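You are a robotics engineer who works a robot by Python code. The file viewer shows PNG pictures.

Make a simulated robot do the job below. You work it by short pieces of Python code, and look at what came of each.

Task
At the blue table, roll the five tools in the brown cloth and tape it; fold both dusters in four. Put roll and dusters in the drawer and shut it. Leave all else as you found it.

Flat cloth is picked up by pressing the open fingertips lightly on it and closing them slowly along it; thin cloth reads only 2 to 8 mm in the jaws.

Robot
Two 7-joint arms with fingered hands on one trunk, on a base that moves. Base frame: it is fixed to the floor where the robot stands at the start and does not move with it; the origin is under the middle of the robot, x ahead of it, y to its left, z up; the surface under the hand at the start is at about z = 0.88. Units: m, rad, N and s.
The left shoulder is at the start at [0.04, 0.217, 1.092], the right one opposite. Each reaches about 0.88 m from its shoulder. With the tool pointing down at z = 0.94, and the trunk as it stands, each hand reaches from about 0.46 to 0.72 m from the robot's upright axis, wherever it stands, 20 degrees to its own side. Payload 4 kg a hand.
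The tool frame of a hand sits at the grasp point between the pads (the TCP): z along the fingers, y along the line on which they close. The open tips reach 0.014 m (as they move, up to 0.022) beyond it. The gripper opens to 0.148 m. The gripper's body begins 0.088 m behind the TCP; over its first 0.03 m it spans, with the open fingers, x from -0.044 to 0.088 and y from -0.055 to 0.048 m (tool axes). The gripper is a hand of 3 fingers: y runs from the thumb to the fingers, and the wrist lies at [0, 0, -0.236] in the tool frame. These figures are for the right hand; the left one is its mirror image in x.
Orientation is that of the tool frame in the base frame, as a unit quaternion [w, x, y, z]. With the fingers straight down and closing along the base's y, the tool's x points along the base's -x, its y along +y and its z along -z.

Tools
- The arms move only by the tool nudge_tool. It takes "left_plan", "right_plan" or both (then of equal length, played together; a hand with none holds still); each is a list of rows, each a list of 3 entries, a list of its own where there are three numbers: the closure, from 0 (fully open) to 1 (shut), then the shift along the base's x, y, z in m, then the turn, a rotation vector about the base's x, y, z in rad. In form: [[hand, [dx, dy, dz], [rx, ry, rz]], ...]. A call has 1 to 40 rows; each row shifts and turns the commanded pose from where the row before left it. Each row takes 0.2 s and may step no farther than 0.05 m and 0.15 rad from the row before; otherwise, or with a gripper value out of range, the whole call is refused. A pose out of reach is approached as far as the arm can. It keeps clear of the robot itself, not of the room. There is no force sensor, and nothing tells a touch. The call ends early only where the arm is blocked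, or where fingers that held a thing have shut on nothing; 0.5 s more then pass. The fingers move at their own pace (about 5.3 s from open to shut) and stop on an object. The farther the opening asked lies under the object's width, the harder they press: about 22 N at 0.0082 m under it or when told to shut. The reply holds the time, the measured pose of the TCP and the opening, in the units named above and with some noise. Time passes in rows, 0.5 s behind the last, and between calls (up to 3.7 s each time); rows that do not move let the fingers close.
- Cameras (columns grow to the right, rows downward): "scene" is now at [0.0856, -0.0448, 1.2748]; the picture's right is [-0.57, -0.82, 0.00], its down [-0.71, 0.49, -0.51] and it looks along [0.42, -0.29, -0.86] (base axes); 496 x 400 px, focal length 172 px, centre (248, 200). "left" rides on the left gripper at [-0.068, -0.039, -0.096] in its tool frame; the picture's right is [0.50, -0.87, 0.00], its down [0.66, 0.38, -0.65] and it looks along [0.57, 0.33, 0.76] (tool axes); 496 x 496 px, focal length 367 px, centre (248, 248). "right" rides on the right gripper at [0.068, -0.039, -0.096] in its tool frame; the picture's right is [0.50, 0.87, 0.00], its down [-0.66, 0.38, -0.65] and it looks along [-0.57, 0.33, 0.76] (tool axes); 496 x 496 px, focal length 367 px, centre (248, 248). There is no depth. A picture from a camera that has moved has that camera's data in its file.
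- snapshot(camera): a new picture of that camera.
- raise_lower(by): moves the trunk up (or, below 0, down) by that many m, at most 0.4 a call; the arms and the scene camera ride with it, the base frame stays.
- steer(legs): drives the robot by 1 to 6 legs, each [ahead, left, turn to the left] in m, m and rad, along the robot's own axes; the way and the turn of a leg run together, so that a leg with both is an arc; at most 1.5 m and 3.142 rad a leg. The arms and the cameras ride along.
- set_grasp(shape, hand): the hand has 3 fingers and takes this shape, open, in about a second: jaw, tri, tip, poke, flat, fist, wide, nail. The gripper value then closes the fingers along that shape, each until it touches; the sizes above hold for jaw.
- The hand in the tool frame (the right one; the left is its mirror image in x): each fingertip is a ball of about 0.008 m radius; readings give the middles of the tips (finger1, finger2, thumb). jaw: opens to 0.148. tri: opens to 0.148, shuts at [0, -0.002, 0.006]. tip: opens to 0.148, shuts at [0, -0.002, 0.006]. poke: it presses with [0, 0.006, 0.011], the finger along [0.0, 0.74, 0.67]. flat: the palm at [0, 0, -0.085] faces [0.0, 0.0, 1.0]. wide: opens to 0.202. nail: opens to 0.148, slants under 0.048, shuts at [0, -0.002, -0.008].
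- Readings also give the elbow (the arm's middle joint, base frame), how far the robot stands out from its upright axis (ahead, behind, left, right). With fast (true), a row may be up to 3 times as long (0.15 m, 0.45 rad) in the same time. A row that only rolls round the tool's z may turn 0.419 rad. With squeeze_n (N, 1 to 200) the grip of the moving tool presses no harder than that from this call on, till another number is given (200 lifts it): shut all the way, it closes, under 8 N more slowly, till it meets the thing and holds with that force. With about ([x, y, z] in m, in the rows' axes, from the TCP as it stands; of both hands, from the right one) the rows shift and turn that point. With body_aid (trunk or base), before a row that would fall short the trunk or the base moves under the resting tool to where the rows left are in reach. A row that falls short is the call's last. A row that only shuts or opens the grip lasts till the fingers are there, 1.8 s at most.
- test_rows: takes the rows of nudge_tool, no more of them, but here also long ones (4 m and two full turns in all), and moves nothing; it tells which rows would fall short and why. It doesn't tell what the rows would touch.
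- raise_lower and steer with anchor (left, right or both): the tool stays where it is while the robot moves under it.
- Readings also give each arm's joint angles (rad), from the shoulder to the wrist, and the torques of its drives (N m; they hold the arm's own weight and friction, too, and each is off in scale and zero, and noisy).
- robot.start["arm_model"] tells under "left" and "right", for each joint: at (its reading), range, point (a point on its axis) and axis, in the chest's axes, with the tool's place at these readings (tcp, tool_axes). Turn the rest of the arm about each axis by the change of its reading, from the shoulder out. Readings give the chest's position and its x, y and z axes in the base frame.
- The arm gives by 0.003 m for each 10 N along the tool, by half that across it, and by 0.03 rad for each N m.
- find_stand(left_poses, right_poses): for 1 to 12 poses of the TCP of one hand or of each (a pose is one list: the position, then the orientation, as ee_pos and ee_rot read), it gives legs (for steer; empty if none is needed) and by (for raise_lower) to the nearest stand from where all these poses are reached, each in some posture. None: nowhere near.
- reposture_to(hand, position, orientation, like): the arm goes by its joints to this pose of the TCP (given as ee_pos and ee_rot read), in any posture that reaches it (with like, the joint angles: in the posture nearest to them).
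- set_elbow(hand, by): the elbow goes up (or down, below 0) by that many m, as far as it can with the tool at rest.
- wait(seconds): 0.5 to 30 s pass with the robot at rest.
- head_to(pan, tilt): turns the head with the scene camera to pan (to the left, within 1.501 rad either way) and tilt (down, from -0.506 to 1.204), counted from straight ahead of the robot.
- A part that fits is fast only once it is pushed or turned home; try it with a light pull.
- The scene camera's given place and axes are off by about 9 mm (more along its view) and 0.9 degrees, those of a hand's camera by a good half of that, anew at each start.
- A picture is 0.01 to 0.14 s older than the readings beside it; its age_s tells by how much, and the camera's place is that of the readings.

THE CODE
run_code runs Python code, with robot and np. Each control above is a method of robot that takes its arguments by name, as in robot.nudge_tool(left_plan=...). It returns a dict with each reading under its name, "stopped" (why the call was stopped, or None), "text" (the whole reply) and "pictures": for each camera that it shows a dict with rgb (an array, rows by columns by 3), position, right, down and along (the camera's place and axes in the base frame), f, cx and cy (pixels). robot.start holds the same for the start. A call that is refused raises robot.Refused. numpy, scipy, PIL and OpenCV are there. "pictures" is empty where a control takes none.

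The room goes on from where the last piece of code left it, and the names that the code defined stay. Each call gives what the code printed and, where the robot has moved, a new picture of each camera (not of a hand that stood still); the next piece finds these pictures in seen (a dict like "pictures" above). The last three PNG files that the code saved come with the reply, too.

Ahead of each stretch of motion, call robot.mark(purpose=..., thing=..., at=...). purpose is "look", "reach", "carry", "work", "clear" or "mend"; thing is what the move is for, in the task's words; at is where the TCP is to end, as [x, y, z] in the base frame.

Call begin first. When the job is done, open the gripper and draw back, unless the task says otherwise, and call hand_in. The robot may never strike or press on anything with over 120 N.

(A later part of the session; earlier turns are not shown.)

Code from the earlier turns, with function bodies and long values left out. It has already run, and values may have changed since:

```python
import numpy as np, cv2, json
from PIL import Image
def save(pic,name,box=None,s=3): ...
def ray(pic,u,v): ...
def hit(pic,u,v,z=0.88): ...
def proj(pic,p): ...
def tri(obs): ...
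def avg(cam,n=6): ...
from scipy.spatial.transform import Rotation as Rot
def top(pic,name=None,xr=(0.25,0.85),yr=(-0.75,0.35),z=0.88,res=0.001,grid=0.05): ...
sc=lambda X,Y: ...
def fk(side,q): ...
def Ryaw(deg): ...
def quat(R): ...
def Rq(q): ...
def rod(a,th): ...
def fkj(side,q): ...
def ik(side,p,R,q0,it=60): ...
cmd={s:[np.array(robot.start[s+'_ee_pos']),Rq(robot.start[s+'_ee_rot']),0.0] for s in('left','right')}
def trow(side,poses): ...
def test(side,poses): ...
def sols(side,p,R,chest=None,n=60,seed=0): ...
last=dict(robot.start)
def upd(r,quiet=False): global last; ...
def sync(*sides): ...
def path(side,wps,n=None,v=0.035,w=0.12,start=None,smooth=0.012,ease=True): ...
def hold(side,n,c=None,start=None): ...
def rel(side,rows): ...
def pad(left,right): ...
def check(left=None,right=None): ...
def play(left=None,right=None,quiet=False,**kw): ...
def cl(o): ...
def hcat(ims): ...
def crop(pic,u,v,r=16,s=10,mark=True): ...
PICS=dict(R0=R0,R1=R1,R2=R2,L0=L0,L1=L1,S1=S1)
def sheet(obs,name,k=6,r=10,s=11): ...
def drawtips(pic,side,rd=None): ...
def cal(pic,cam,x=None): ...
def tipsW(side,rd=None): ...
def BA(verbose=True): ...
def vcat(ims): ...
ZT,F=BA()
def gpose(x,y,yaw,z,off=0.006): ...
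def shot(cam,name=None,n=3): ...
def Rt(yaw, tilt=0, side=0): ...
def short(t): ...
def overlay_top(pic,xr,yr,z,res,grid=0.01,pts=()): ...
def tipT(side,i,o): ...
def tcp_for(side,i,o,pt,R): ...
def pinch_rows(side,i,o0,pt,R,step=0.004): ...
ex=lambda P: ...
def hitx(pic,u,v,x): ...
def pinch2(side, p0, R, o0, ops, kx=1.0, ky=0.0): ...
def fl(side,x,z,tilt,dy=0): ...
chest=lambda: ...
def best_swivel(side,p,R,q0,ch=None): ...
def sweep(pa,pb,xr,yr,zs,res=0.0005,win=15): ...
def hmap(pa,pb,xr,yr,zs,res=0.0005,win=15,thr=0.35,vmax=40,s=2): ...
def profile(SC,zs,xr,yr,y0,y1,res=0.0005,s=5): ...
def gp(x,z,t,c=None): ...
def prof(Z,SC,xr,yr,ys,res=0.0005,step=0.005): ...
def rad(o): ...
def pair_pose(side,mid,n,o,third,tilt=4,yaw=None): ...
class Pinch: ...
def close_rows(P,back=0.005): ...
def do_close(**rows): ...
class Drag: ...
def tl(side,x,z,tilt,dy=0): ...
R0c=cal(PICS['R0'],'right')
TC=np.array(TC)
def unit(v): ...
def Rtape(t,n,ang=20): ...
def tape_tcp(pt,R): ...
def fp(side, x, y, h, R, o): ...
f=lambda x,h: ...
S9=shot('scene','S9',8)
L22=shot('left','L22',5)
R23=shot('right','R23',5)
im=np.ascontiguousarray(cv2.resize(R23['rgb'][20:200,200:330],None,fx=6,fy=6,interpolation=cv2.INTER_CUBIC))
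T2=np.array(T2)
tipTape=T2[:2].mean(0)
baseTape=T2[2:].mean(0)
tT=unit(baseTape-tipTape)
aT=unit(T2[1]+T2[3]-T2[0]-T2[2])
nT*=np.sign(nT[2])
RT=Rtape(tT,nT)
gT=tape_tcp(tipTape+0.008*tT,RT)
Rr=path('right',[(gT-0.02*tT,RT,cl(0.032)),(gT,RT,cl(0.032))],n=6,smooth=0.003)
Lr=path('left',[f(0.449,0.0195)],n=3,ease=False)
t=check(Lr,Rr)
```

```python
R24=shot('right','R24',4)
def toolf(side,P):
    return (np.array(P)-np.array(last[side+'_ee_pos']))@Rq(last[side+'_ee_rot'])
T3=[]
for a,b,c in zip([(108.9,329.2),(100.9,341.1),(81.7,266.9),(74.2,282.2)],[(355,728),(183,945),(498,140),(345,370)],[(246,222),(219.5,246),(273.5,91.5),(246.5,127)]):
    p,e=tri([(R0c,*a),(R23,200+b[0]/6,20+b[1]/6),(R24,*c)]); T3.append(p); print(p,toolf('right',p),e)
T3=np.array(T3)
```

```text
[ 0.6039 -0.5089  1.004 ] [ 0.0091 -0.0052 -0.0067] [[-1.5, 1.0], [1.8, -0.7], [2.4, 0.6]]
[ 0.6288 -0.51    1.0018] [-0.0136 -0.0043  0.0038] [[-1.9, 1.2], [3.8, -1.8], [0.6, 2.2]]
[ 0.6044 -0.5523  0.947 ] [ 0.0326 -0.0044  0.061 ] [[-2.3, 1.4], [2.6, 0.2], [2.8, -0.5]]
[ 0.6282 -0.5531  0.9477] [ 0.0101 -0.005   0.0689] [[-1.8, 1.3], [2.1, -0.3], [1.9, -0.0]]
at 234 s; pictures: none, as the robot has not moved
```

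```python
sync('right')
p,R,_=cmd['right']; p=p+0.0015*tT
r=play(None,[(p,R,cl(0.025)),(p,R,1.0),(p,R,1.0)],quiet=True,squeeze_n=12); print(r['right_opening'],r['right_fingertips'],r['clock'])
lip=T3[2:].mean(0)-0.02*tT
robot.mark(purpose='carry',thing='tape',at=[0.44,-0.16,0.92])
Rr=[]
for a in np.linspace(0,36,7)[1:]:
    Q=Rot.from_rotvec(aT*np.radians(a)).as_matrix(); Rr.append((lip+Q@(p-lip),Q@R,1.0))
print(Rr[-1][0])
Rr+=path('right',[(Rr[-1][0]+[0,-0.008,0.035],None,1)],n=7,start=Rr[-1],ease=False)
t=check(None,Rr); print(short(t))
if 'every row' in t: r=play(None,Rr)
S9=shot('scene','S9',6); save(S9,'b.png',(190,20,280,115),10)
```

```text
0.0 [[0.0064, 0.0047, 0.0084], [-0.0083, 0.0055, 0.0078], [0.0005, -0.0062, 0.0081]] 236.7
[ 0.614  -0.534   1.0097]
every row is in reach
t=239.8 stopped: None | base [-0.0804, -0.1693, 0.0] chest [-0.0739, -0.1707, 1.0917]
  left [ 0.463  -0.1576  0.917 ] err mm [-0.5 -1.2  0.3] rot [ 0.3  0.  -0.2] open 0.0486 q [ 1.83  0.23 -1.76  1.63 -2.08  1.68  0.95]
     tips [[0.4473, -0.1309, 0.9073], [0.4507, -0.1874, 0.9065], [0.4967, -0.1559, 0.9188]] tau [22.68, -0.68, 5.15, -2.75, -0.22, -0.15, -0.05]
  right [ 0.6145 -0.5421  1.0456] err mm [ 0.5 -0.1  0.9] rot [ 0.1 -0.1  0.1] open 0.0 q [ 1.93  0.61 -1.73  0.87 -2.06  1.76  1.31]
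     tips [[0.6117, -0.5376, 1.0353], [0.6252, -0.5372, 1.0411], [0.6166, -0.5486, 1.038]] tau [20.51, -2.79, 5.77, -0.85, -0.15, -0.19, 0.06]
at 240 s; pictures: scene, right, b.png
```

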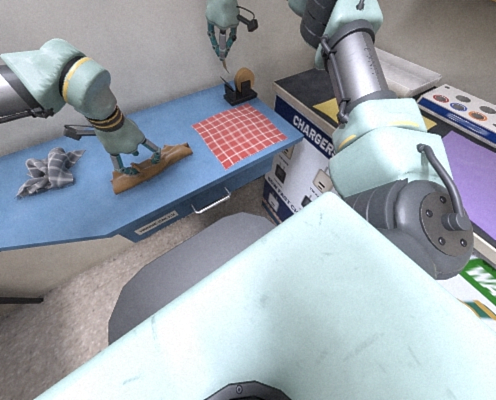

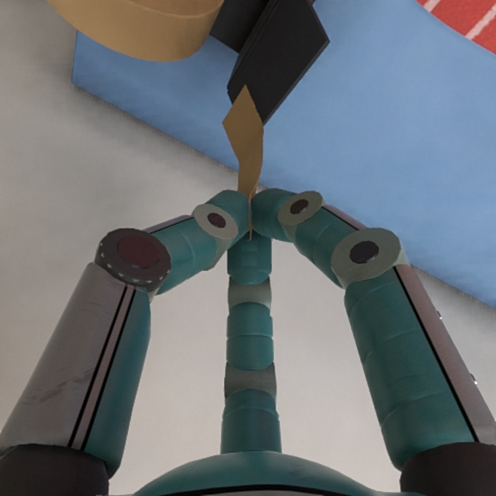

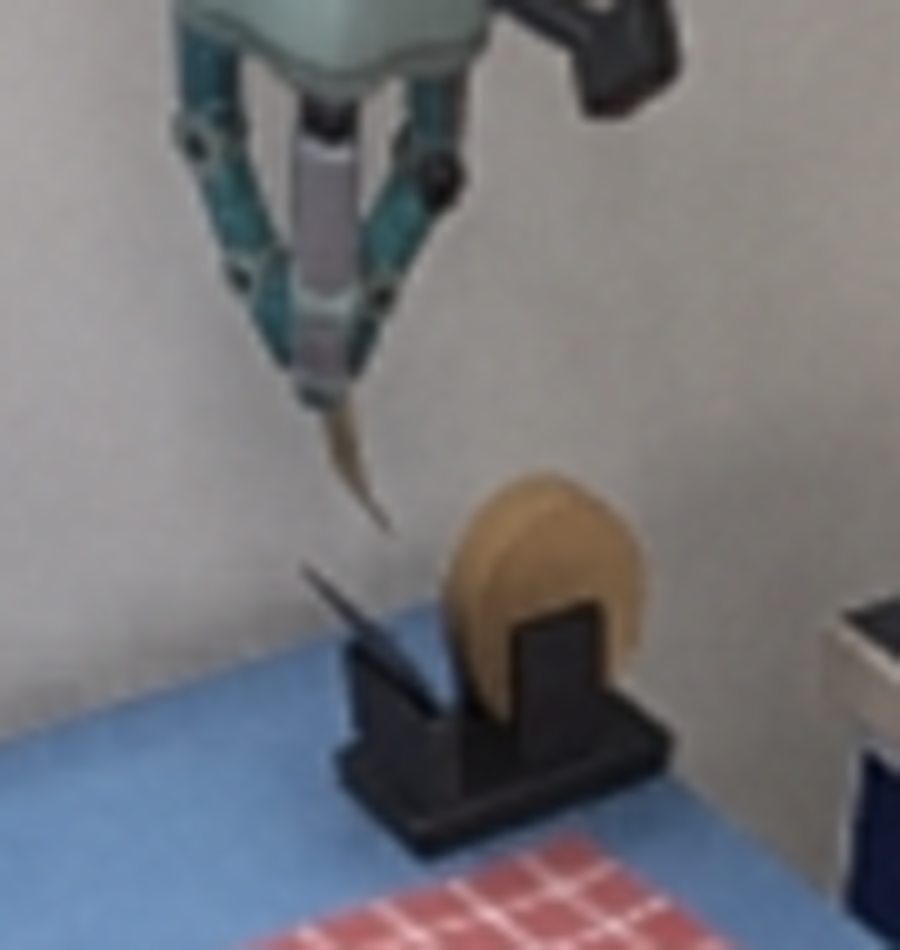

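```python
import inspect
print(cmd)
ps=shot('scene','S60',3); pr=shot('right','R60',3); pl=shot('left','L60',3)
save(ps,'a.png',None,2); save(pr,'b.png',None,2); save(pl,'c.png',None,2)
```

```text
{'left': [array([ 0.4635, -0.1564,  0.9167]), array([[ 0.0698, -0.9679,  0.2413],
       [-0.9976, -0.0677,  0.0169],
       [ 0.    , -0.2419, -0.9703]]), 0.6621621621621621], 'right': [array([ 0.614 , -0.542 ,  1.0447]), array([[-0.9352,  0.0425,  0.3517],
       [ 0.028 ,  0.9985, -0.0461],
       [-0.3531, -0.0332, -0.935 ]]), 1]}
at 240 s; pictures: a.png, b.png, c.png
```

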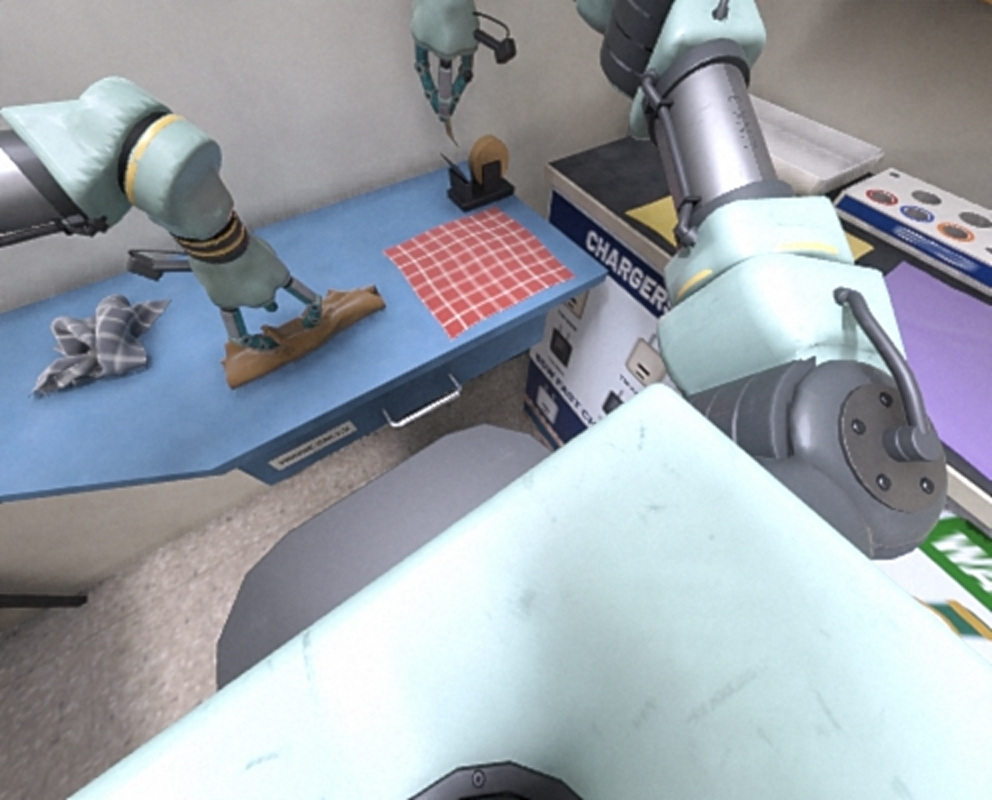

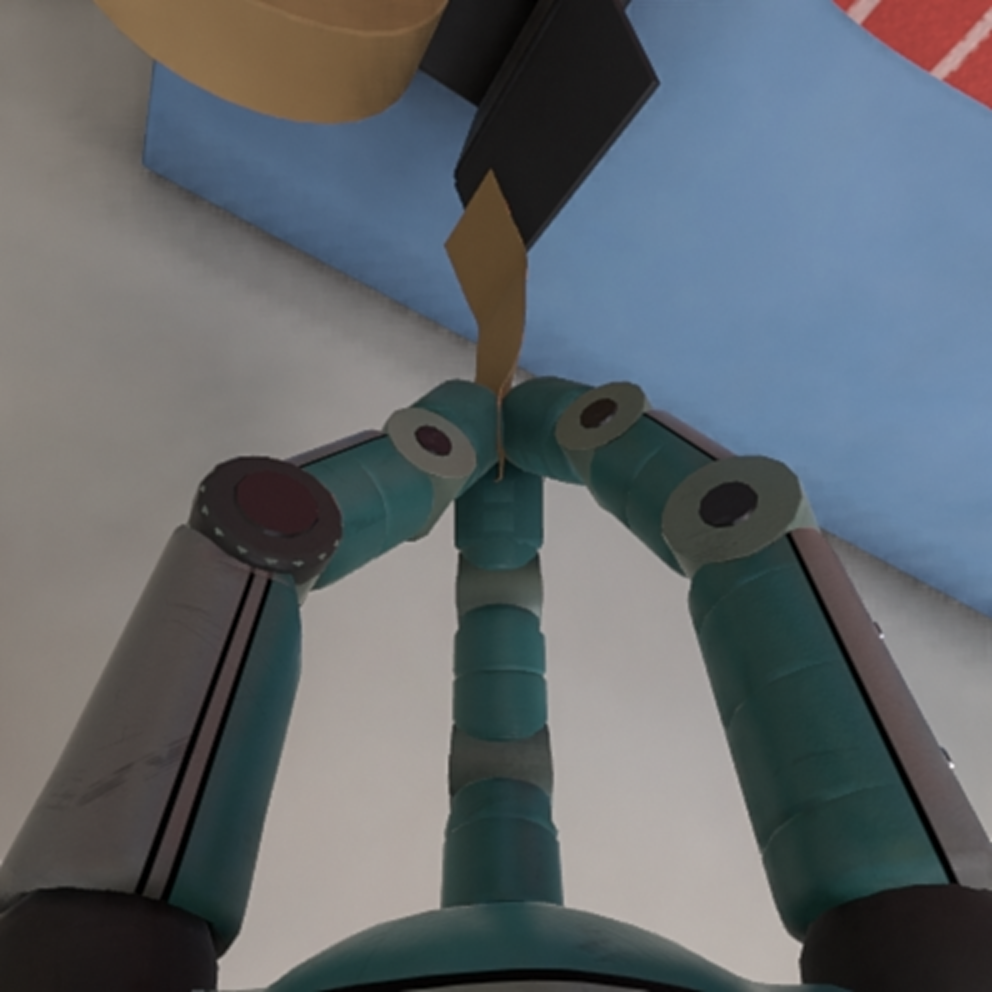

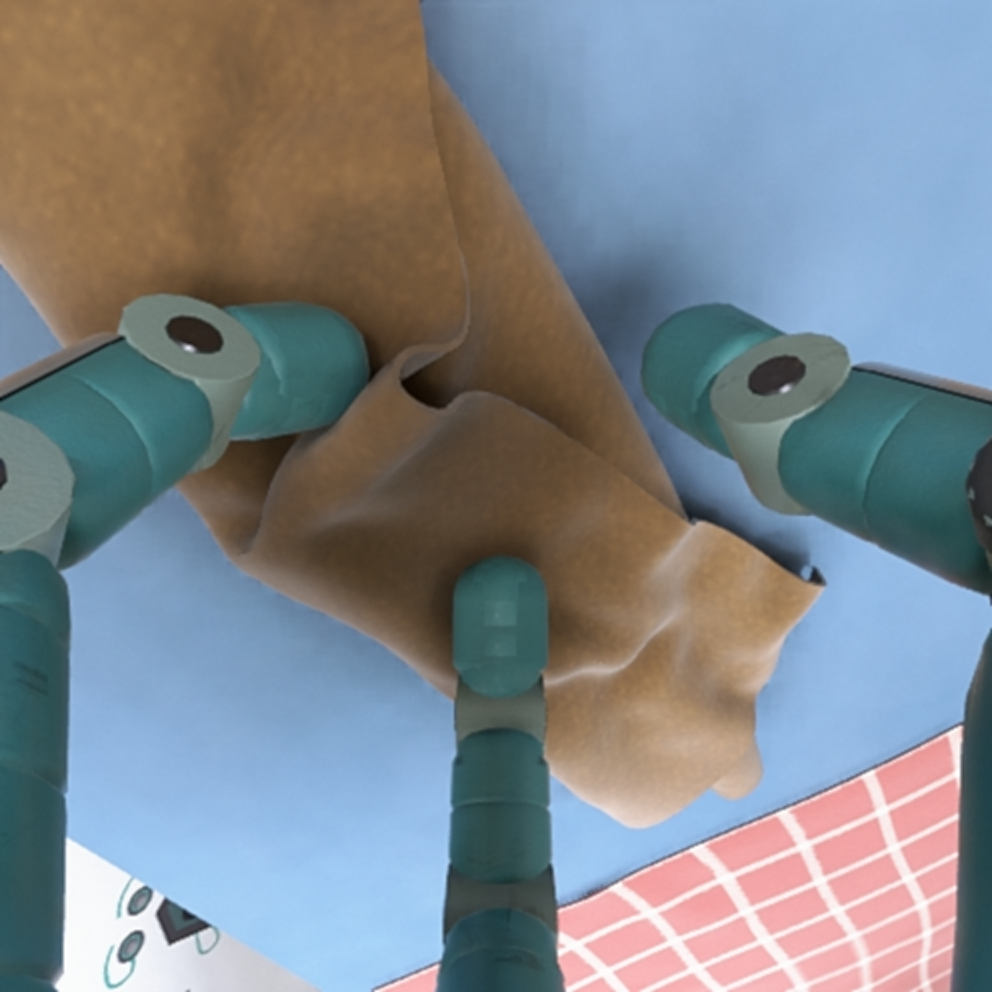

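```python
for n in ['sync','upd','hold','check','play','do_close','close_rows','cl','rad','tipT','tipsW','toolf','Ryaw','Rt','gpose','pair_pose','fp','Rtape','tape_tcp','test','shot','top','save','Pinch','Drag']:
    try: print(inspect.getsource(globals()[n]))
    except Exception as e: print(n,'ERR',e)
save(ps,'a.png',(200,30,270,110),10); save(pr,'b.png',(190,60,310,260),5)
```

```text
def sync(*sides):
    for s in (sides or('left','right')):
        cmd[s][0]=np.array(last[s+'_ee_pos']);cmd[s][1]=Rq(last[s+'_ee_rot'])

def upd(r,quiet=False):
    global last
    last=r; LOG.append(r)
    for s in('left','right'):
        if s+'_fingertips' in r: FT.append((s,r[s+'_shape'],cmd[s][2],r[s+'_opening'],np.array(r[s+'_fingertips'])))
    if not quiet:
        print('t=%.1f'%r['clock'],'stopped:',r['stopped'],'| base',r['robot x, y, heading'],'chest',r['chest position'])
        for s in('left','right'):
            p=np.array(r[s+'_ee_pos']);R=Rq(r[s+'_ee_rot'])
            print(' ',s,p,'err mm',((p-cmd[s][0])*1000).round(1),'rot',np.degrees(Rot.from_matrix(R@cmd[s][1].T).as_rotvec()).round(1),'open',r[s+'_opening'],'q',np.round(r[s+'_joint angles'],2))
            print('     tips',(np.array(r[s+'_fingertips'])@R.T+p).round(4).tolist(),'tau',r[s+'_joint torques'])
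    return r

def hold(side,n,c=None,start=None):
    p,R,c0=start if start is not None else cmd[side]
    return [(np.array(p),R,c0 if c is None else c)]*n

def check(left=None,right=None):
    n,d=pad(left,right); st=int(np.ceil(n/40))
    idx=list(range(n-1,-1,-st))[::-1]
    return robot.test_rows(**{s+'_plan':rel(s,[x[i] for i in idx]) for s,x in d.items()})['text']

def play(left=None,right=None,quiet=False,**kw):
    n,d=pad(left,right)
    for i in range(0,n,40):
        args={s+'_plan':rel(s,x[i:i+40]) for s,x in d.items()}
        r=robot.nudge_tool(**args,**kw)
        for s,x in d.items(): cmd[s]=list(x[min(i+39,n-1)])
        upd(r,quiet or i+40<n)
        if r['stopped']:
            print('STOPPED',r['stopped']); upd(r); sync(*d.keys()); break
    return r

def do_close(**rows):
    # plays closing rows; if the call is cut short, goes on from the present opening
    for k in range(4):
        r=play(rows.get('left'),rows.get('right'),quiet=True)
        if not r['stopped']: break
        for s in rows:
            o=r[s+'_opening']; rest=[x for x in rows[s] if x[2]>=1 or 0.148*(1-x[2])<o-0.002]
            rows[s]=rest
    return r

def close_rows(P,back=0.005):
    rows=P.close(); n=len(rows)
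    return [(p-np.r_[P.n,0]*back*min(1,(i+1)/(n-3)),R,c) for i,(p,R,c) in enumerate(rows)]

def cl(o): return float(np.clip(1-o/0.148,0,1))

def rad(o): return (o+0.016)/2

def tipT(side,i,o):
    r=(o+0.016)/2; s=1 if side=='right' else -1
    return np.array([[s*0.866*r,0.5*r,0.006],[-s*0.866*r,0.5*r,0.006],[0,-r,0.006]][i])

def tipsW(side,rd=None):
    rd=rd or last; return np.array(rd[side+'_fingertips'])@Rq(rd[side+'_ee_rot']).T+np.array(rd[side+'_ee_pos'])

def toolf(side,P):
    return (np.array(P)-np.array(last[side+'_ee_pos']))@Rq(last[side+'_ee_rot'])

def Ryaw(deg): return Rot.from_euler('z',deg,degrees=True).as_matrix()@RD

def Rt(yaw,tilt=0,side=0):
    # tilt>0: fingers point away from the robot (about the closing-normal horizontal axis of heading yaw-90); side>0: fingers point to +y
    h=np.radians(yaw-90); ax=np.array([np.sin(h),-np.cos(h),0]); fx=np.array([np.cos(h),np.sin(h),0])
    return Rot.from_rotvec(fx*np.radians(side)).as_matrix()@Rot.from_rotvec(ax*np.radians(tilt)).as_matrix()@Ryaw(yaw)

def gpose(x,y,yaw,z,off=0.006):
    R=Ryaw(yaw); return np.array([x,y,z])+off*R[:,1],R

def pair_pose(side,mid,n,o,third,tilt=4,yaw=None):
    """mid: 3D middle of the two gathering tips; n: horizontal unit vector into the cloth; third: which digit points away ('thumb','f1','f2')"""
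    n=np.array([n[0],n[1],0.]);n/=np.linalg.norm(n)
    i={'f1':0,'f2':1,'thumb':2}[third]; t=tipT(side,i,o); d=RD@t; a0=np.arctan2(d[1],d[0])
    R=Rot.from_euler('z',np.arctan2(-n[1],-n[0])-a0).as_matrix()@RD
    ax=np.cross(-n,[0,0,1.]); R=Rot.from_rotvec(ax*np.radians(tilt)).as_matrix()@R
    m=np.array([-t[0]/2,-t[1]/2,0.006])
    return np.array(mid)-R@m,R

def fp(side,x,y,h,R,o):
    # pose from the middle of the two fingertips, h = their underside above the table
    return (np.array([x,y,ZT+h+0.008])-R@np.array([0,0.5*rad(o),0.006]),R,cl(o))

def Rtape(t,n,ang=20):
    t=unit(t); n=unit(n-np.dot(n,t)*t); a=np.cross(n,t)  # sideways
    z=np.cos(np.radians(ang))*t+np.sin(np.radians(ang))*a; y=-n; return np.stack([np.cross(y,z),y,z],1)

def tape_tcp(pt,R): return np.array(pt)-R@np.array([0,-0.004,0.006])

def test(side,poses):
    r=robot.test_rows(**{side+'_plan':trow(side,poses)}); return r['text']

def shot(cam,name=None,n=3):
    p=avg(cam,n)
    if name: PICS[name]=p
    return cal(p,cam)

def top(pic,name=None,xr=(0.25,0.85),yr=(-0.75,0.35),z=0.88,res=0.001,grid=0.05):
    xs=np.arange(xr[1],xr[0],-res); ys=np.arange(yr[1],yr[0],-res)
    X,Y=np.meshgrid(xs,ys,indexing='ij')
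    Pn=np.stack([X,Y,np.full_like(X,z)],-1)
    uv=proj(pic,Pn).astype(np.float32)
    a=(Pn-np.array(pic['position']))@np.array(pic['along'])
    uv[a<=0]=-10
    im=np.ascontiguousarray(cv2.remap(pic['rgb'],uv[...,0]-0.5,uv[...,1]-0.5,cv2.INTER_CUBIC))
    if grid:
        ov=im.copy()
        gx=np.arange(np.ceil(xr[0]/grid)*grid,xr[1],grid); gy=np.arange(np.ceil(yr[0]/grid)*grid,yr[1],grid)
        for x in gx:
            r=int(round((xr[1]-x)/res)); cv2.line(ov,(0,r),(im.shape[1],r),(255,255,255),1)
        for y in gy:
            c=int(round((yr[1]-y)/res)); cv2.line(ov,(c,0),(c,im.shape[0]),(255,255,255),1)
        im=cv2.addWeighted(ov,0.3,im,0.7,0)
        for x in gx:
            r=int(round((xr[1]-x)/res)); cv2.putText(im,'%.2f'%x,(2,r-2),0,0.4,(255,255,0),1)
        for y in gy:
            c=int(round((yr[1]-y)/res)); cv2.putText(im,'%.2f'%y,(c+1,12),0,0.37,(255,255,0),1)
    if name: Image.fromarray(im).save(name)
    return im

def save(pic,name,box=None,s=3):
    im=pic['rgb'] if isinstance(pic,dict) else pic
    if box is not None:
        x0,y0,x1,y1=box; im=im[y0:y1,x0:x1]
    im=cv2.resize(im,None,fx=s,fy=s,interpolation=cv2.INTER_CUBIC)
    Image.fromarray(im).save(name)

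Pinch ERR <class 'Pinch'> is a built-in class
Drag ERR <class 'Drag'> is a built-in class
at 240 s; pictures: a.png, b.png
```

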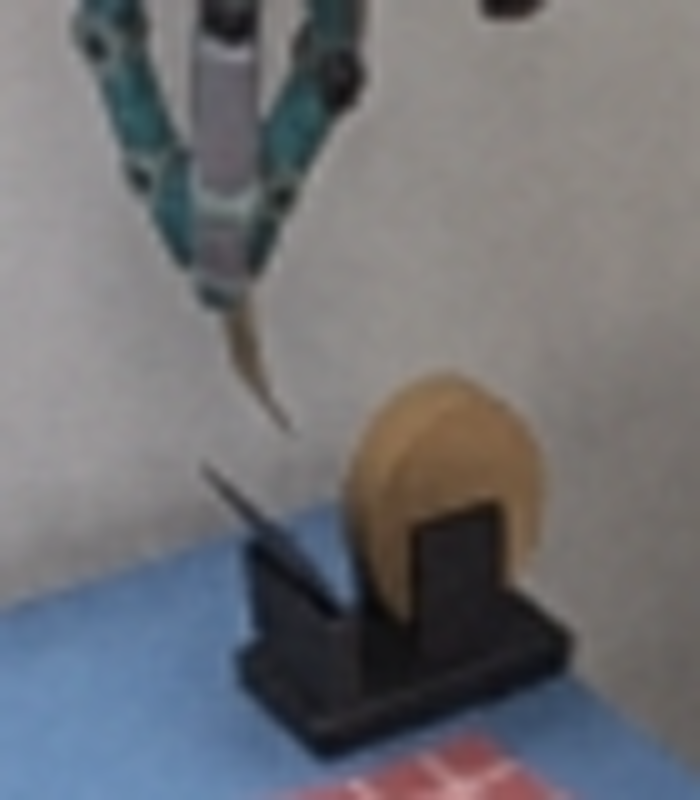

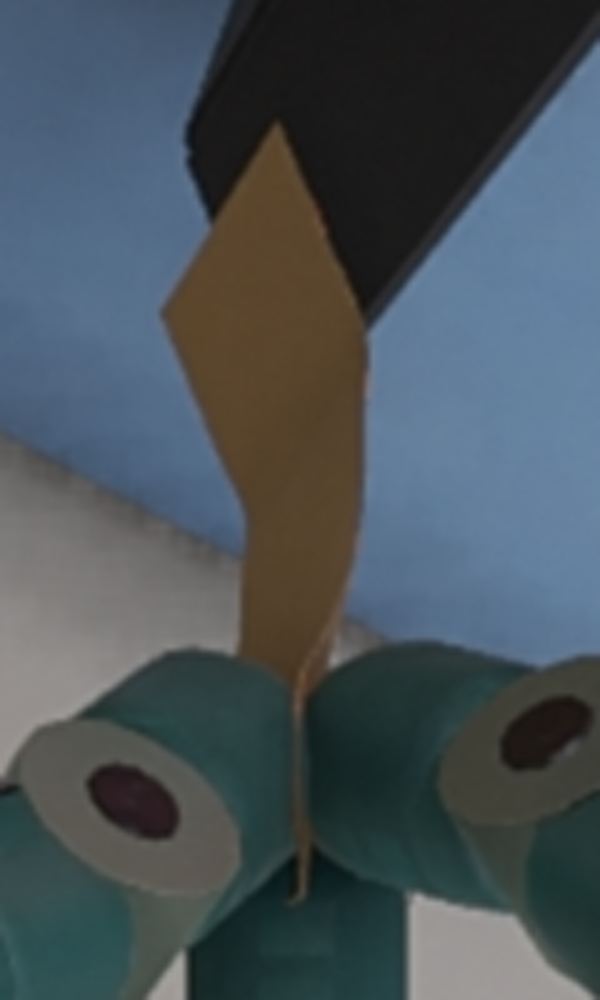

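```python
for nm,(u,v) in dict(A=(245.4,84),B=(222.2,122.6),Ab=(263.6,128),Bb=(239,162)).items():
    d=ray(pr,u,v); d=d[1] if isinstance(d,tuple) else d
    for s in np.arange(0.12,0.19,0.01):
        P=np.array(pr['position'])+unit(d)*s
        print(nm,round(s,3),toolf('right',P).round(4),P.round(4),'dist',np.linalg.norm(toolf('right',P)-[0,-0.003,0.006]).round(4),((proj(ps,P)-[200,30])*10).round(0))
print(tipsW('right'), ((proj(ps,tipsW('right'))-[200,30])*10).round(0))
print(last['right_fingertips'])
```

```text
A 0.12 [ 0.0407 -0.0249  0.0118] [ 0.5796 -0.5664  1.0209] dist 0.0466 [354. 326.]
A 0.13 [ 0.0383 -0.0234  0.0214] [ 0.5854 -0.5654  1.0128] dist 0.046 [343. 350.]
A 0.14 [ 0.0358 -0.022   0.031 ] [ 0.5911 -0.5645  1.0046] dist 0.0476 [333. 372.]
A 0.15 [ 0.0333 -0.0206  0.0406] [ 0.5969 -0.5635  0.9965] dist 0.0511 [324. 394.]
A 0.16 [ 0.0308 -0.0191  0.0502] [ 0.6026 -0.5626  0.9884] dist 0.0562 [315. 415.]
A 0.17 [ 0.0284 -0.0177  0.0597] [ 0.6084 -0.5616  0.9803] dist 0.0625 [306. 436.]
A 0.18 [ 0.0259 -0.0163  0.0693] [ 0.6141 -0.5607  0.9721] dist 0.0697 [297. 456.]
A 0.19 [ 0.0234 -0.0148  0.0789] [ 0.6199 -0.5597  0.964 ] dist 0.0775 [288. 476.]
B 0.12 [ 0.0283 -0.0259  0.008 ] [ 0.5899 -0.5676  1.0289] dist 0.0365 [338. 284.]
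B 0.13 [ 0.0248 -0.0246  0.0173] [ 0.5965 -0.5667  1.0214] dist 0.0347 [327. 305.]
B 0.14 [ 0.0213 -0.0232  0.0266] [ 0.6031 -0.5659  1.014 ] dist 0.0358 [316. 325.]
B 0.15 [ 0.0177 -0.0219  0.0358] [ 0.6097 -0.565   1.0065] dist 0.0395 [305. 345.]
B 0.16 [ 0.0142 -0.0205  0.0451] [ 0.6163 -0.5642  0.9991] dist 0.0452 [295. 363.]
B 0.17 [ 0.0107 -0.0192  0.0544] [ 0.6229 -0.5633  0.9916] dist 0.0521 [285. 382.]
B 0.18 [ 0.0072 -0.0178  0.0636] [ 0.6295 -0.5625  0.9841] dist 0.0599 [275. 399.]
B 0.19 [ 0.0037 -0.0165  0.0729] [ 0.6361 -0.5616  0.9767] dist 0.0683 [266. 417.]
Ab 0.12 [ 0.0334 -0.0141  0.0075] [ 0.5854 -0.5556  1.0272] dist 0.0353 [315. 305.]
Ab 0.13 [ 0.0303 -0.0118  0.0167] [ 0.5916 -0.5538  1.0196] dist 0.0334 [302. 328.]
Ab 0.14 [ 0.0273 -0.0094  0.026 ] [ 0.5978 -0.5519  1.012 ] dist 0.0344 [290. 349.]
Ab 0.15 [ 0.0242 -0.0071  0.0352] [ 0.604  -0.5501  1.0044] dist 0.0381 [277. 370.]
Ab 0.16 [ 0.0211 -0.0048  0.0444] [ 0.6103 -0.5482  0.9968] dist 0.0439 [266. 390.]
Ab 0.17 [ 0.018  -0.0024  0.0536] [ 0.6165 -0.5464  0.9892] dist 0.0509 [254. 410.]
Ab 0.18 [ 0.0149 -0.0001  0.0629] [ 0.6227 -0.5445  0.9816] dist 0.0589 [243. 429.]
Ab 0.19 [0.0119 0.0022 0.0721] [ 0.629  -0.5427  0.974 ] dist 0.0673 [232. 448.]
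Bb 0.12 [ 0.0214 -0.0161  0.0033] [ 0.595  -0.5577  1.0354] dist 0.0252 [302. 262.]
Bb 0.13 [ 0.0174 -0.0139  0.0121] [ 0.602  -0.556   1.0285] dist 0.0214 [289. 281.]
Bb 0.14 [ 0.0133 -0.0117  0.021 ] [ 0.609  -0.5544  1.0216] dist 0.0218 [275. 300.]
Bb 0.15 [ 0.0092 -0.0095  0.0299] [ 0.6161 -0.5527  1.0147] dist 0.0264 [262. 318.]
Bb 0.16 [ 0.0051 -0.0074  0.0387] [ 0.6231 -0.551   1.0078] dist 0.0334 [249. 336.]
Bb 0.17 [ 0.0011 -0.0052  0.0476] [ 0.6301 -0.5493  1.0009] dist 0.0417 [237. 353.]
Bb 0.18 [-0.003  -0.003   0.0565] [ 0.6372 -0.5477  0.994 ] dist 0.0506 [225. 370.]
Bb 0.19 [-0.0071 -0.0009  0.0653] [ 0.6442 -0.546   0.9871] dist 0.0598 [213. 387.]
[[ 0.6117 -0.5376  1.0353]
 [ 0.6252 -0.5372  1.0411]
 [ 0.6166 -0.5486  1.038 ]] [[223. 260.]
 [198. 223.]
 [243. 235.]]
[[0.0064, 0.0047, 0.0084], [-0.0083, 0.0055, 0.0078], [0.0005, -0.0062, 0.0081]]
at 240 s; pictures: none, as the robot has not moved
```

```python
TA=np.array([0.031,-0.019,0.050]); TB=np.array([0.009,-0.0185,0.058])
def Rtp(th,yaw=0):
    th=np.radians(th); Z=Rot.from_euler('z',yaw,degrees=True).as_matrix()
    return Z@Rtape(np.array([np.sin(th),0,-np.cos(th)]),np.array([np.cos(th),0,np.sin(th)]))
RT=Rtp(55,3)
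pw=tape_tcp([0.435,-0.165,0.952],RT)
print(RT.round(3),pw,(pw+RT@TA).round(3),(pw+RT@TB).round(3))
Rr=path('right',[((0.585,-0.52,1.062),None,1),((0.47,-0.27,1.0),Rtp(42,-8),1),(pw,RT,1)],smooth=0.03)
RL=Rt(90,0,-10)
def lp(P,R): return np.array(P)-R@np.array([0,0,0.007])
Ll=path('left',[((0.47,-0.156,0.945),None,cl(0.05)),(lp((0.52,-0.165,0.965),RL),RL,1)],n=12)
print(len(Rr),len(Ll)); print(check(Ll,Rr))
# then the press poses
print(robot.test_rows(left_plan=rel('left',[Ll[-1],(lp((0.487,-0.16,0.908),RL),RL,1)]),right_plan=rel('right',[Rr[-1],(tape_tcp([0.448,-0.162,0.921],RT),RT,1)]))['text'])
```

```text
[[ 0.329 -0.573  0.751]
 [-0.924 -0.03   0.382]
 [-0.196 -0.819 -0.539]] [ 0.4282 -0.1674  0.952 ] [ 0.487 -0.176  0.934] [ 0.485 -0.153  0.934]
24 12
right hand would fall short: row 21, 22, 23 (row 21: joint 5 at its end (1 is at the shoulder); short by 0.005 m and 0.017 rad; another posture of the arm reaches the last pose; with body_aid the robot looks for a place from which the rows are in reach)
left fingertips at the last pose, as now bent (base frame): [[0.504, -0.138, 0.961], [0.503, -0.194, 0.972], [0.553, -0.166, 0.966]]
right fingertips at the last pose, as now bent (base frame): [[0.433, -0.17, 0.943], [0.428, -0.157, 0.946], [0.437, -0.164, 0.953]]
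right hand would fall short: row 1, 2 (row 1: joint 5 at its end (1 is at the shoulder); short by 0.063 m and 0.262 rad; another posture of the arm reaches the last pose; with body_aid the robot looks for a place from which the rows are in reach)
left fingertips at the last pose, as now bent (base frame): [[0.471, -0.133, 0.904], [0.47, -0.189, 0.915], [0.52, -0.161, 0.909]]
right fingertips at the last pose, as now bent (base frame): [[0.447, -0.167, 0.912], [0.442, -0.154, 0.915], [0.451, -0.161, 0.922]]
at 240 s; pictures: scene
```

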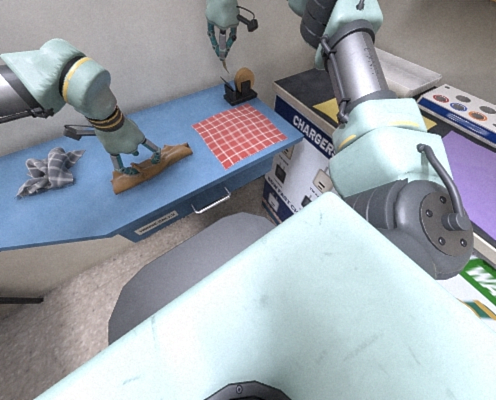

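```python
am=robot.start['arm_model']['right']
print([j['range'] for j in (am['joints'] if 'joints' in am else am)] if True else '')
print(np.round(last['right_joint angles'],2), last['right_elbow'] if 'right_elbow' in last else [k for k in last.keys()])
for th in (40,45,50,55):
  for yw in (-10,0,10):
    R=Rtp(th,yw); pw=tape_tcp([0.435,-0.165,0.952],R)
    Rr=path('right',[((0.585,-0.52,1.062),None,1),((0.47,-0.27,1.0),Rtp(th-13,yw-10),1),(pw,R,1),(tape_tcp([0.448,-0.162,0.921],R),R,1)],smooth=0.03)
    print(th,yw,check(None,Rr).split('\n')[0][:170])
```

```text
Traceback (most recent call last):
  File "code89", line 2, in <module>
    print([j['range'] for j in (am['joints'] if 'joints' in am else am)] if True else '')
           ~^^^^^^^^^
TypeError: string indices must be integers, not 'str'
at 240 s; pictures: none, as the robot has not moved
```

```python
am=robot.start['arm_model']['right']
print(am)
print(np.round(last['right_joint angles'],2), [k for k in last.keys()])
for th in (40,45,50,55):
  for yw in (-10,0,10):
    R=Rtp(th,yw); pw=tape_tcp([0.435,-0.165,0.952],R)
    Rr=path('right',[((0.585,-0.52,1.062),None,1),((0.47,-0.27,1.0),Rtp(th-13,yw-10),1),(pw,R,1),(tape_tcp([0.448,-0.162,0.921],R),R,1)],smooth=0.03)
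    print(th,yw,check(None,Rr).split('\n')[0][:170])
```

```text
{'at': [-0.1103, 2.32775, 0.05271, 1.57027, -1.38387, 1.80676, 1.04214], 'range': [[-1.15192, 2.96706], [-0.40143, 2.56563], [-2.56563, 2.56563], [0.03491, 2.51327], [-2.86234, 2.86234], [-2.86234, 2.86234], [-3.00197, 3.00197]], 'point': [[0.0358, -0.1443, 0.0012], [0.0358, -0.2144, 0.0014], [0.0438, -0.2939, 0.0763], [0.0925, -0.4784, 0.2492], [0.1833, -0.497, 0.2637], [0.3716, -0.4903, 0.2509], [0.372, -0.4904, 0.1959]], 'axis': [[0.0, -1.0, 0.0019], [-0.9943, 0.0002, 0.1063], [0.073, -0.7257, 0.6842], [0.0248, 0.6871, 0.7261], [0.9971, 0.0357, -0.0679], [0.441, 0.7459, -0.4992], [0.0071, -0.0029, -1.0]], 'slides': [False, False, False, False, False, False, False], 'tcp': [0.3733, -0.491, 0.0152], 'tool_axes': [[-1.0, 0.0009, -0.0071], [0.0009, 1.0, -0.0028], [0.0071, -0.0029, -1.0]]}
[ 1.93  0.61 -1.73  0.87 -2.06  1.76  1.31] ['stopped', 'text', 'clock', 'left_ee_pos', 'left_ee_rot', 'left_opening', 'left_shape', 'left_fingertips', 'left_joint angles', 'left_joint torques', 'left_elbow', 'right_ee_pos', 'right_ee_rot', 'right_opening', 'right_shape', 'right_fingertips', 'right_joint angles', 'right_joint torques', 'right_elbow', "right joints allow a turn about the tool's z of", 'trunk travel left (down, up)', 'robot x, y, heading', 'stands out', 'chest position', 'chest axes', 'head pan, tilt', 'pictures']
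40 -10 every row is in reach
40 0 every row is in reach
40 10 every row is in reach
45 -10 every row is in reach
45 0 every row is in reach
45 10 every row is in reach
50 -10 right hand would fall short: row 22 (row 22: joint 5 at its end (1 is at the shoulder); short by 0.006 m and 0.0 rad; another posture of the arm reaches the last pose; wi
50 0 right hand would fall short: row 21, 22, 23 (row 21: joint 5 at its end (1 is at the shoulder); short by 0.005 m and 0.017 rad; another posture of the arm reaches the las
50 10 right hand would fall short: row 26 (row 26: joint 5 at its end (1 is at the shoulder); short by 0.004 m and 0.0 rad; another posture of the arm reaches the last pose; wi
55 -10 right hand would fall short: row 20, 21, 22 (row 20: joint 5 at its end (1 is at the shoulder); short by 0.022 m and 0.052 rad; another posture of the arm reaches the las
55 0 right hand would fall short: row 21, 22, 23, 24 (row 21: joint 5 at its end (1 is at the shoulder); short by 0.017 m and 0.052 rad; another posture of the arm reaches the
55 10 right hand would fall short: row 22, 23, 24, 25 (row 22: joint 5 at its end (1 is at the shoulder); short by 0.004 m and 0.017 rad; another posture of the arm reaches the
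at 240 s; pictures: scene
```

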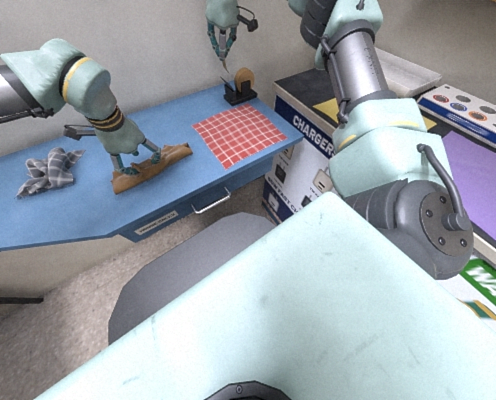

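```python
RT=Rtp(45,4)
pw=tape_tcp([0.445,-0.165,0.958],RT)
print((pw+RT@TA).round(3),(pw+RT@TB).round(3))
Rr=path('right',[((0.585,-0.52,1.062),None,1),((0.48,-0.28,1.0),Rtp(32,-8),1),(pw,RT,1)],smooth=0.03)
RL=Rt(90,-6,-12)
Ll=path('left',[((0.47,-0.156,0.945),None,cl(0.05)),(lp((0.525,-0.16,0.962),RL),RL,1)],n=12)
Ll2=Ll+hold('left',len(Rr)-len(Ll),start=Ll[-1])
La=path('left',[(lp((0.487,-0.16,0.908),RL),RL,1)],n=5,start=Ll[-1]); Ra=path('right',[(tape_tcp([0.453,-0.162,0.927],RT),RT,1)],n=5,start=Rr[-1])
print(len(Rr)); print(check(Ll2+La,Rr+Ra))
```

```text
[ 0.493 -0.176  0.932] [ 0.491 -0.152  0.932]
24
every row is in reach
left fingertips at the last pose, as now bent (base frame): [[0.471, -0.133, 0.905], [0.47, -0.188, 0.918], [0.52, -0.161, 0.906]]
right fingertips at the last pose, as now bent (base frame): [[0.45, -0.168, 0.919], [0.445, -0.154, 0.922], [0.455, -0.161, 0.928]]
at 240 s; pictures: scene
```

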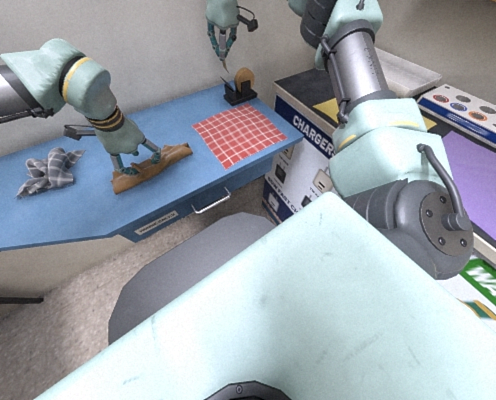

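```python
robot.mark(purpose='carry',thing='tape',at=[float(x) for x in pw])
r=play(Ll,Rr)
ps=shot('scene','S61',3); pr=shot('right','R61',3); pl=shot('left','L61',3)
save(ps,'a.png',(80,80,240,220),6); save(pr,'b.png',None,2); save(pl,'c.png',None,2)
```

```text
t=245.6 stopped: None | base [-0.0804, -0.1693, 0.0] chest [-0.0741, -0.1699, 1.0918]
  left [ 0.5261 -0.1595  0.9692] err mm [ 0.4 -0.9  0.4] rot [ 0.4 -0.1 -0.3] open 0.0 q [ 1.81  0.09 -1.73  0.82 -1.7   1.92  0.09]
     tips [[0.522, -0.1553, 0.9615], [0.5219, -0.1683, 0.964], [0.5333, -0.1609, 0.9627]] tau [26.1, 0.37, 3.35, -2.56, 0.28, 0.05, -0.05]
  right [ 0.4377 -0.1667  0.9603] err mm [-0.6  0.8  1.1] rot [-0.1  0.1  0.2] open 0.0 q [ 1.78  0.5  -1.71  2.22 -2.69  1.38  1.33]
     tips [[0.4393, -0.1692, 0.9492], [0.4376, -0.1574, 0.9542], [0.4474, -0.1637, 0.9592]] tau [17.23, 0.57, 7.93, -0.75, -0.72, -0.17, 0.03]
at 246 s; pictures: scene, right, left, a.png, b.png, c.png
```

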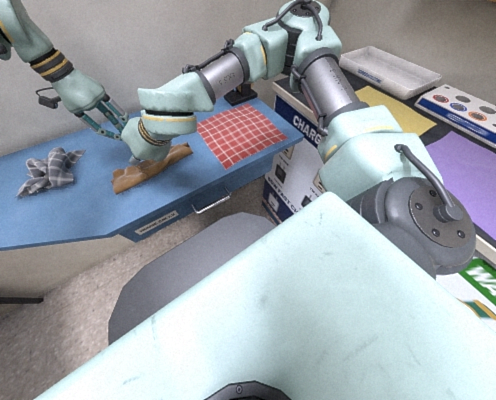

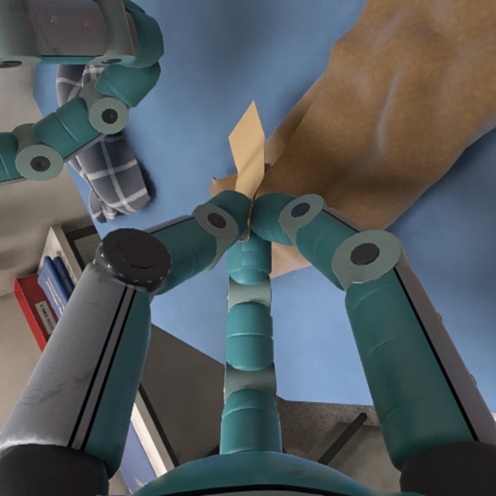

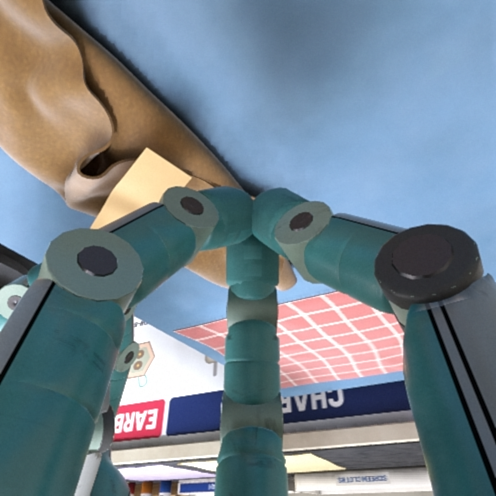

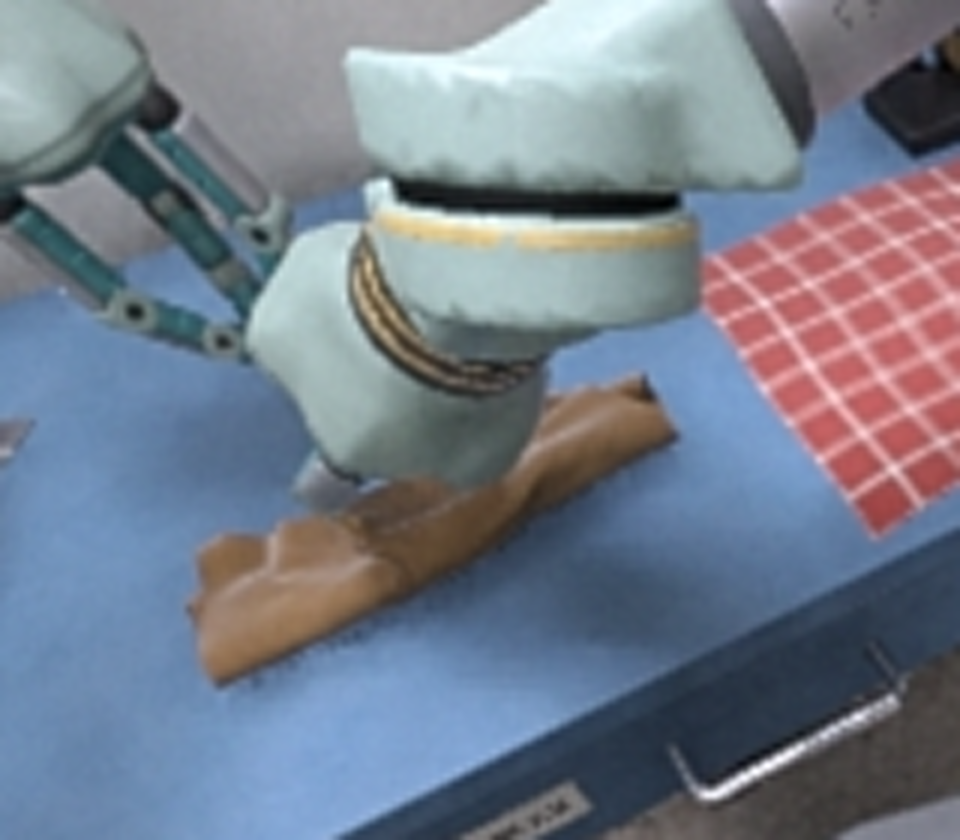

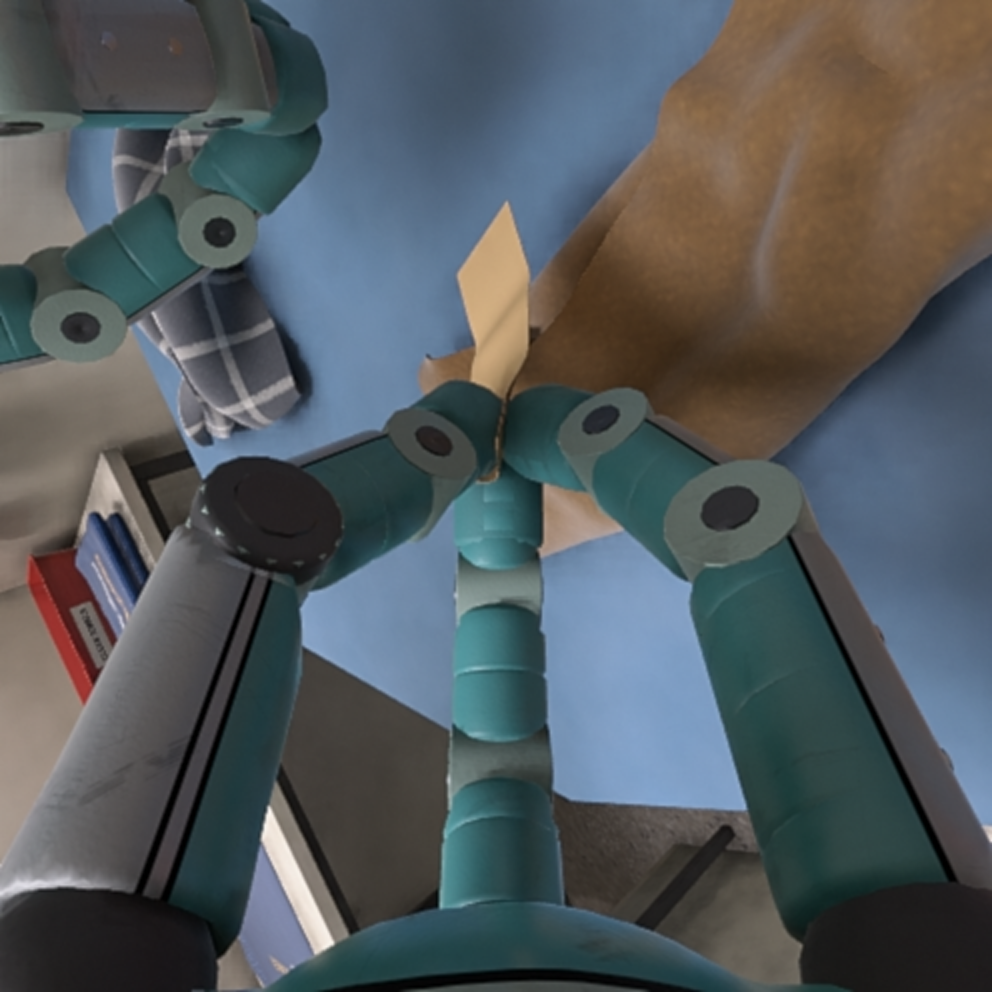

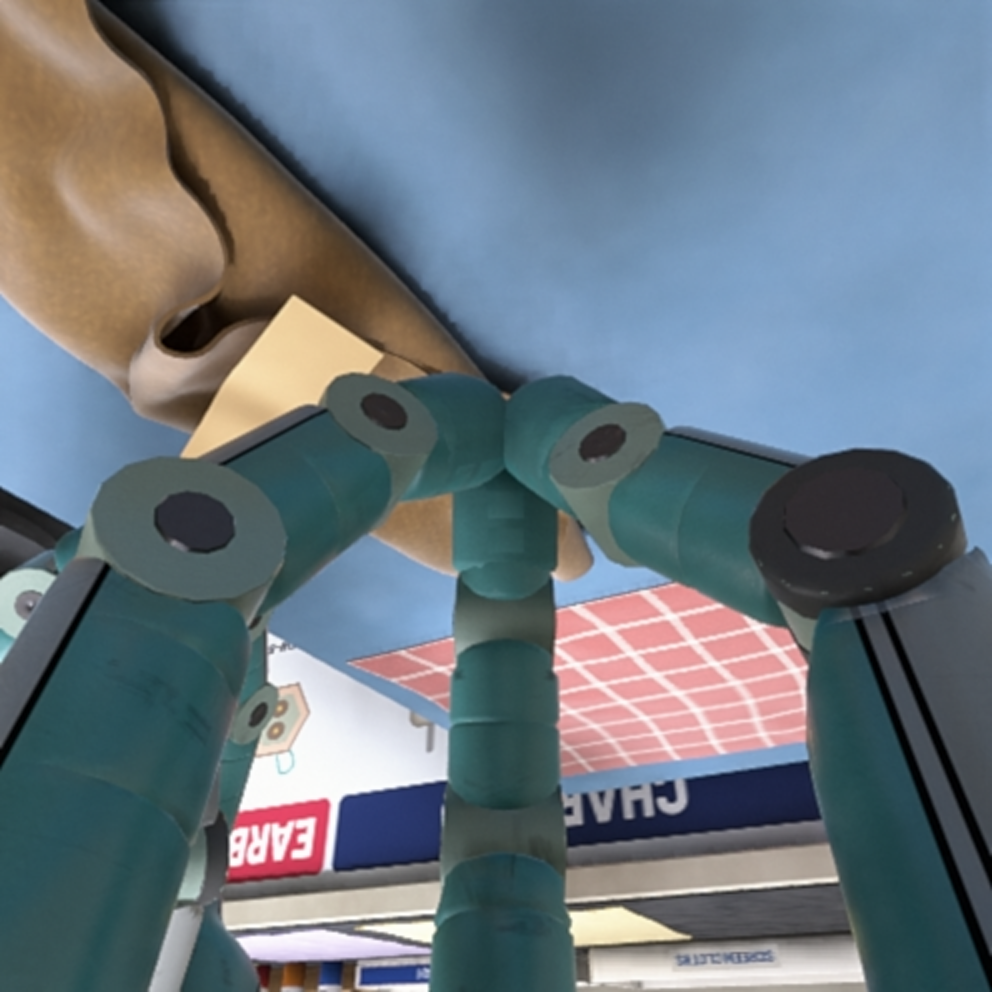

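```python
A,ea=tri([(pl,385/2,353/2),(pr,507/2,199/2)]); B,eb=tri([(pl,295/2,294/2),(pr,457/2,276/2)])
print(A.round(4),ea,B.round(4),eb,np.linalg.norm(A-B)); print(toolf('right',A).round(4),toolf('right',B).round(4))
p60=cal(PICS['L60'],'left')
ims=[top(p,None,(0.39,0.54),(-0.26,-0.08),z=0.90,res=0.0003,grid=0.01) for p in (p60,pl,pr)]
Image.fromarray(hcat(ims)).save('a.png')
```

```text
[ 0.494  -0.1629  0.918 ] [[-1.4, -0.0], [0.0, -1.5]] [ 0.4898 -0.1392  0.9206] [[-1.5, 0.1], [0.1, -1.2]] 0.02413776577585661
[ 0.024  -0.0101  0.0655] [ 0.0004 -0.0103  0.0703]
at 246 s; pictures: a.png
```

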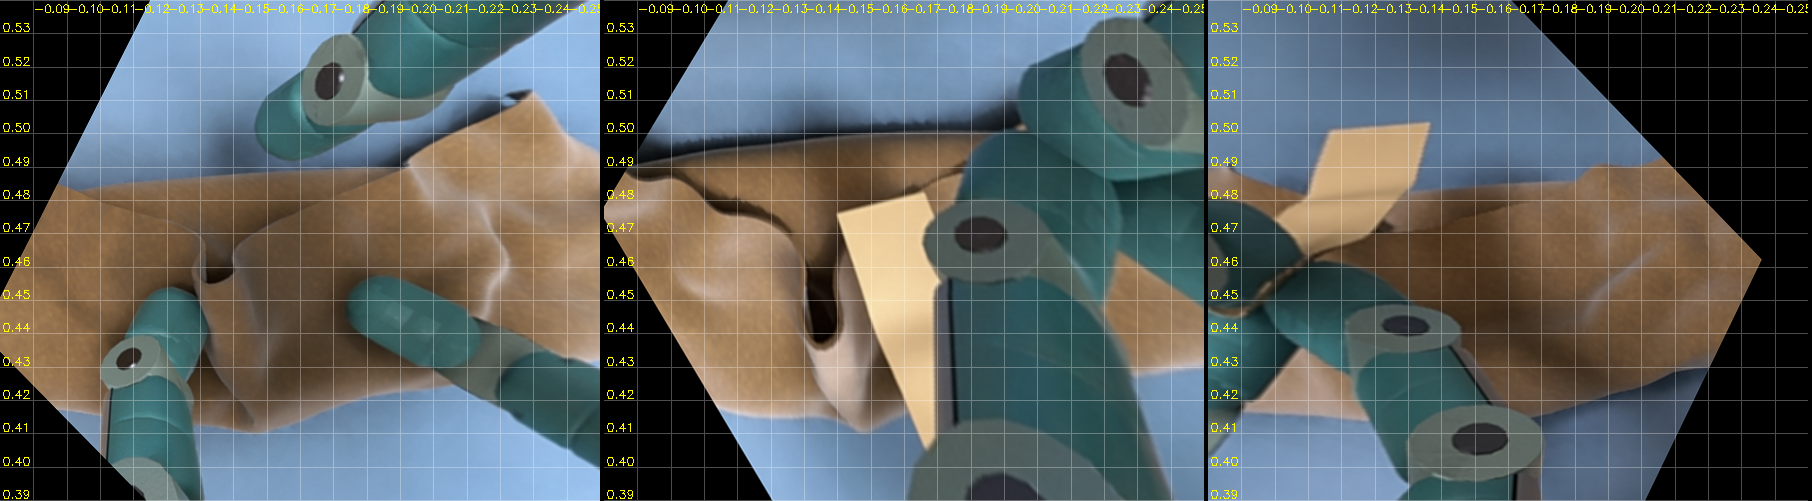

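```python
pt=cmd['right'][0]+np.array([0.004,-0.002,-0.028])
robot.mark(purpose='carry',thing='tape',at=[float(x) for x in pt])
r=play(None,path('right',[(pt,RT,1)],n=5))
pr=shot('right','R62',3); pl=shot('left','L62',3)
save(pr,'b.png',(130,40,380,290),4); save(pl,'c.png',(30,20,300,290),4)
```

```text
t=246.9 stopped: None | base [-0.0804, -0.1693, 0.0] chest [-0.074, -0.1699, 1.0914]
  left [ 0.5261 -0.1596  0.9692] err mm [ 0.4 -1.   0.4] rot [ 0.4 -0.1 -0.3] open 0.0 q [ 1.82  0.09 -1.73  0.82 -1.7   1.92  0.09]
     tips [[0.522, -0.1554, 0.9615], [0.5223, -0.1678, 0.9654], [0.5333, -0.161, 0.9627]] tau [26.67, 0.48, 3.88, -2.75, 0.19, 0.02, -0.05]
  right [ 0.4419 -0.1685  0.9327] err mm [-0.4  1.   1.5] rot [-0.   0.   0.2] open 0.0 q [ 1.73  0.5  -1.76  2.22 -2.76  1.35  1.36]
     tips [[0.4435, -0.171, 0.9216], [0.4418, -0.1592, 0.9266], [0.4516, -0.1655, 0.9316]] tau [16.43, 0.42, 7.56, -0.75, -0.9, -0.29, 0.04]
at 247 s; pictures: scene, right, b.png, c.png
```

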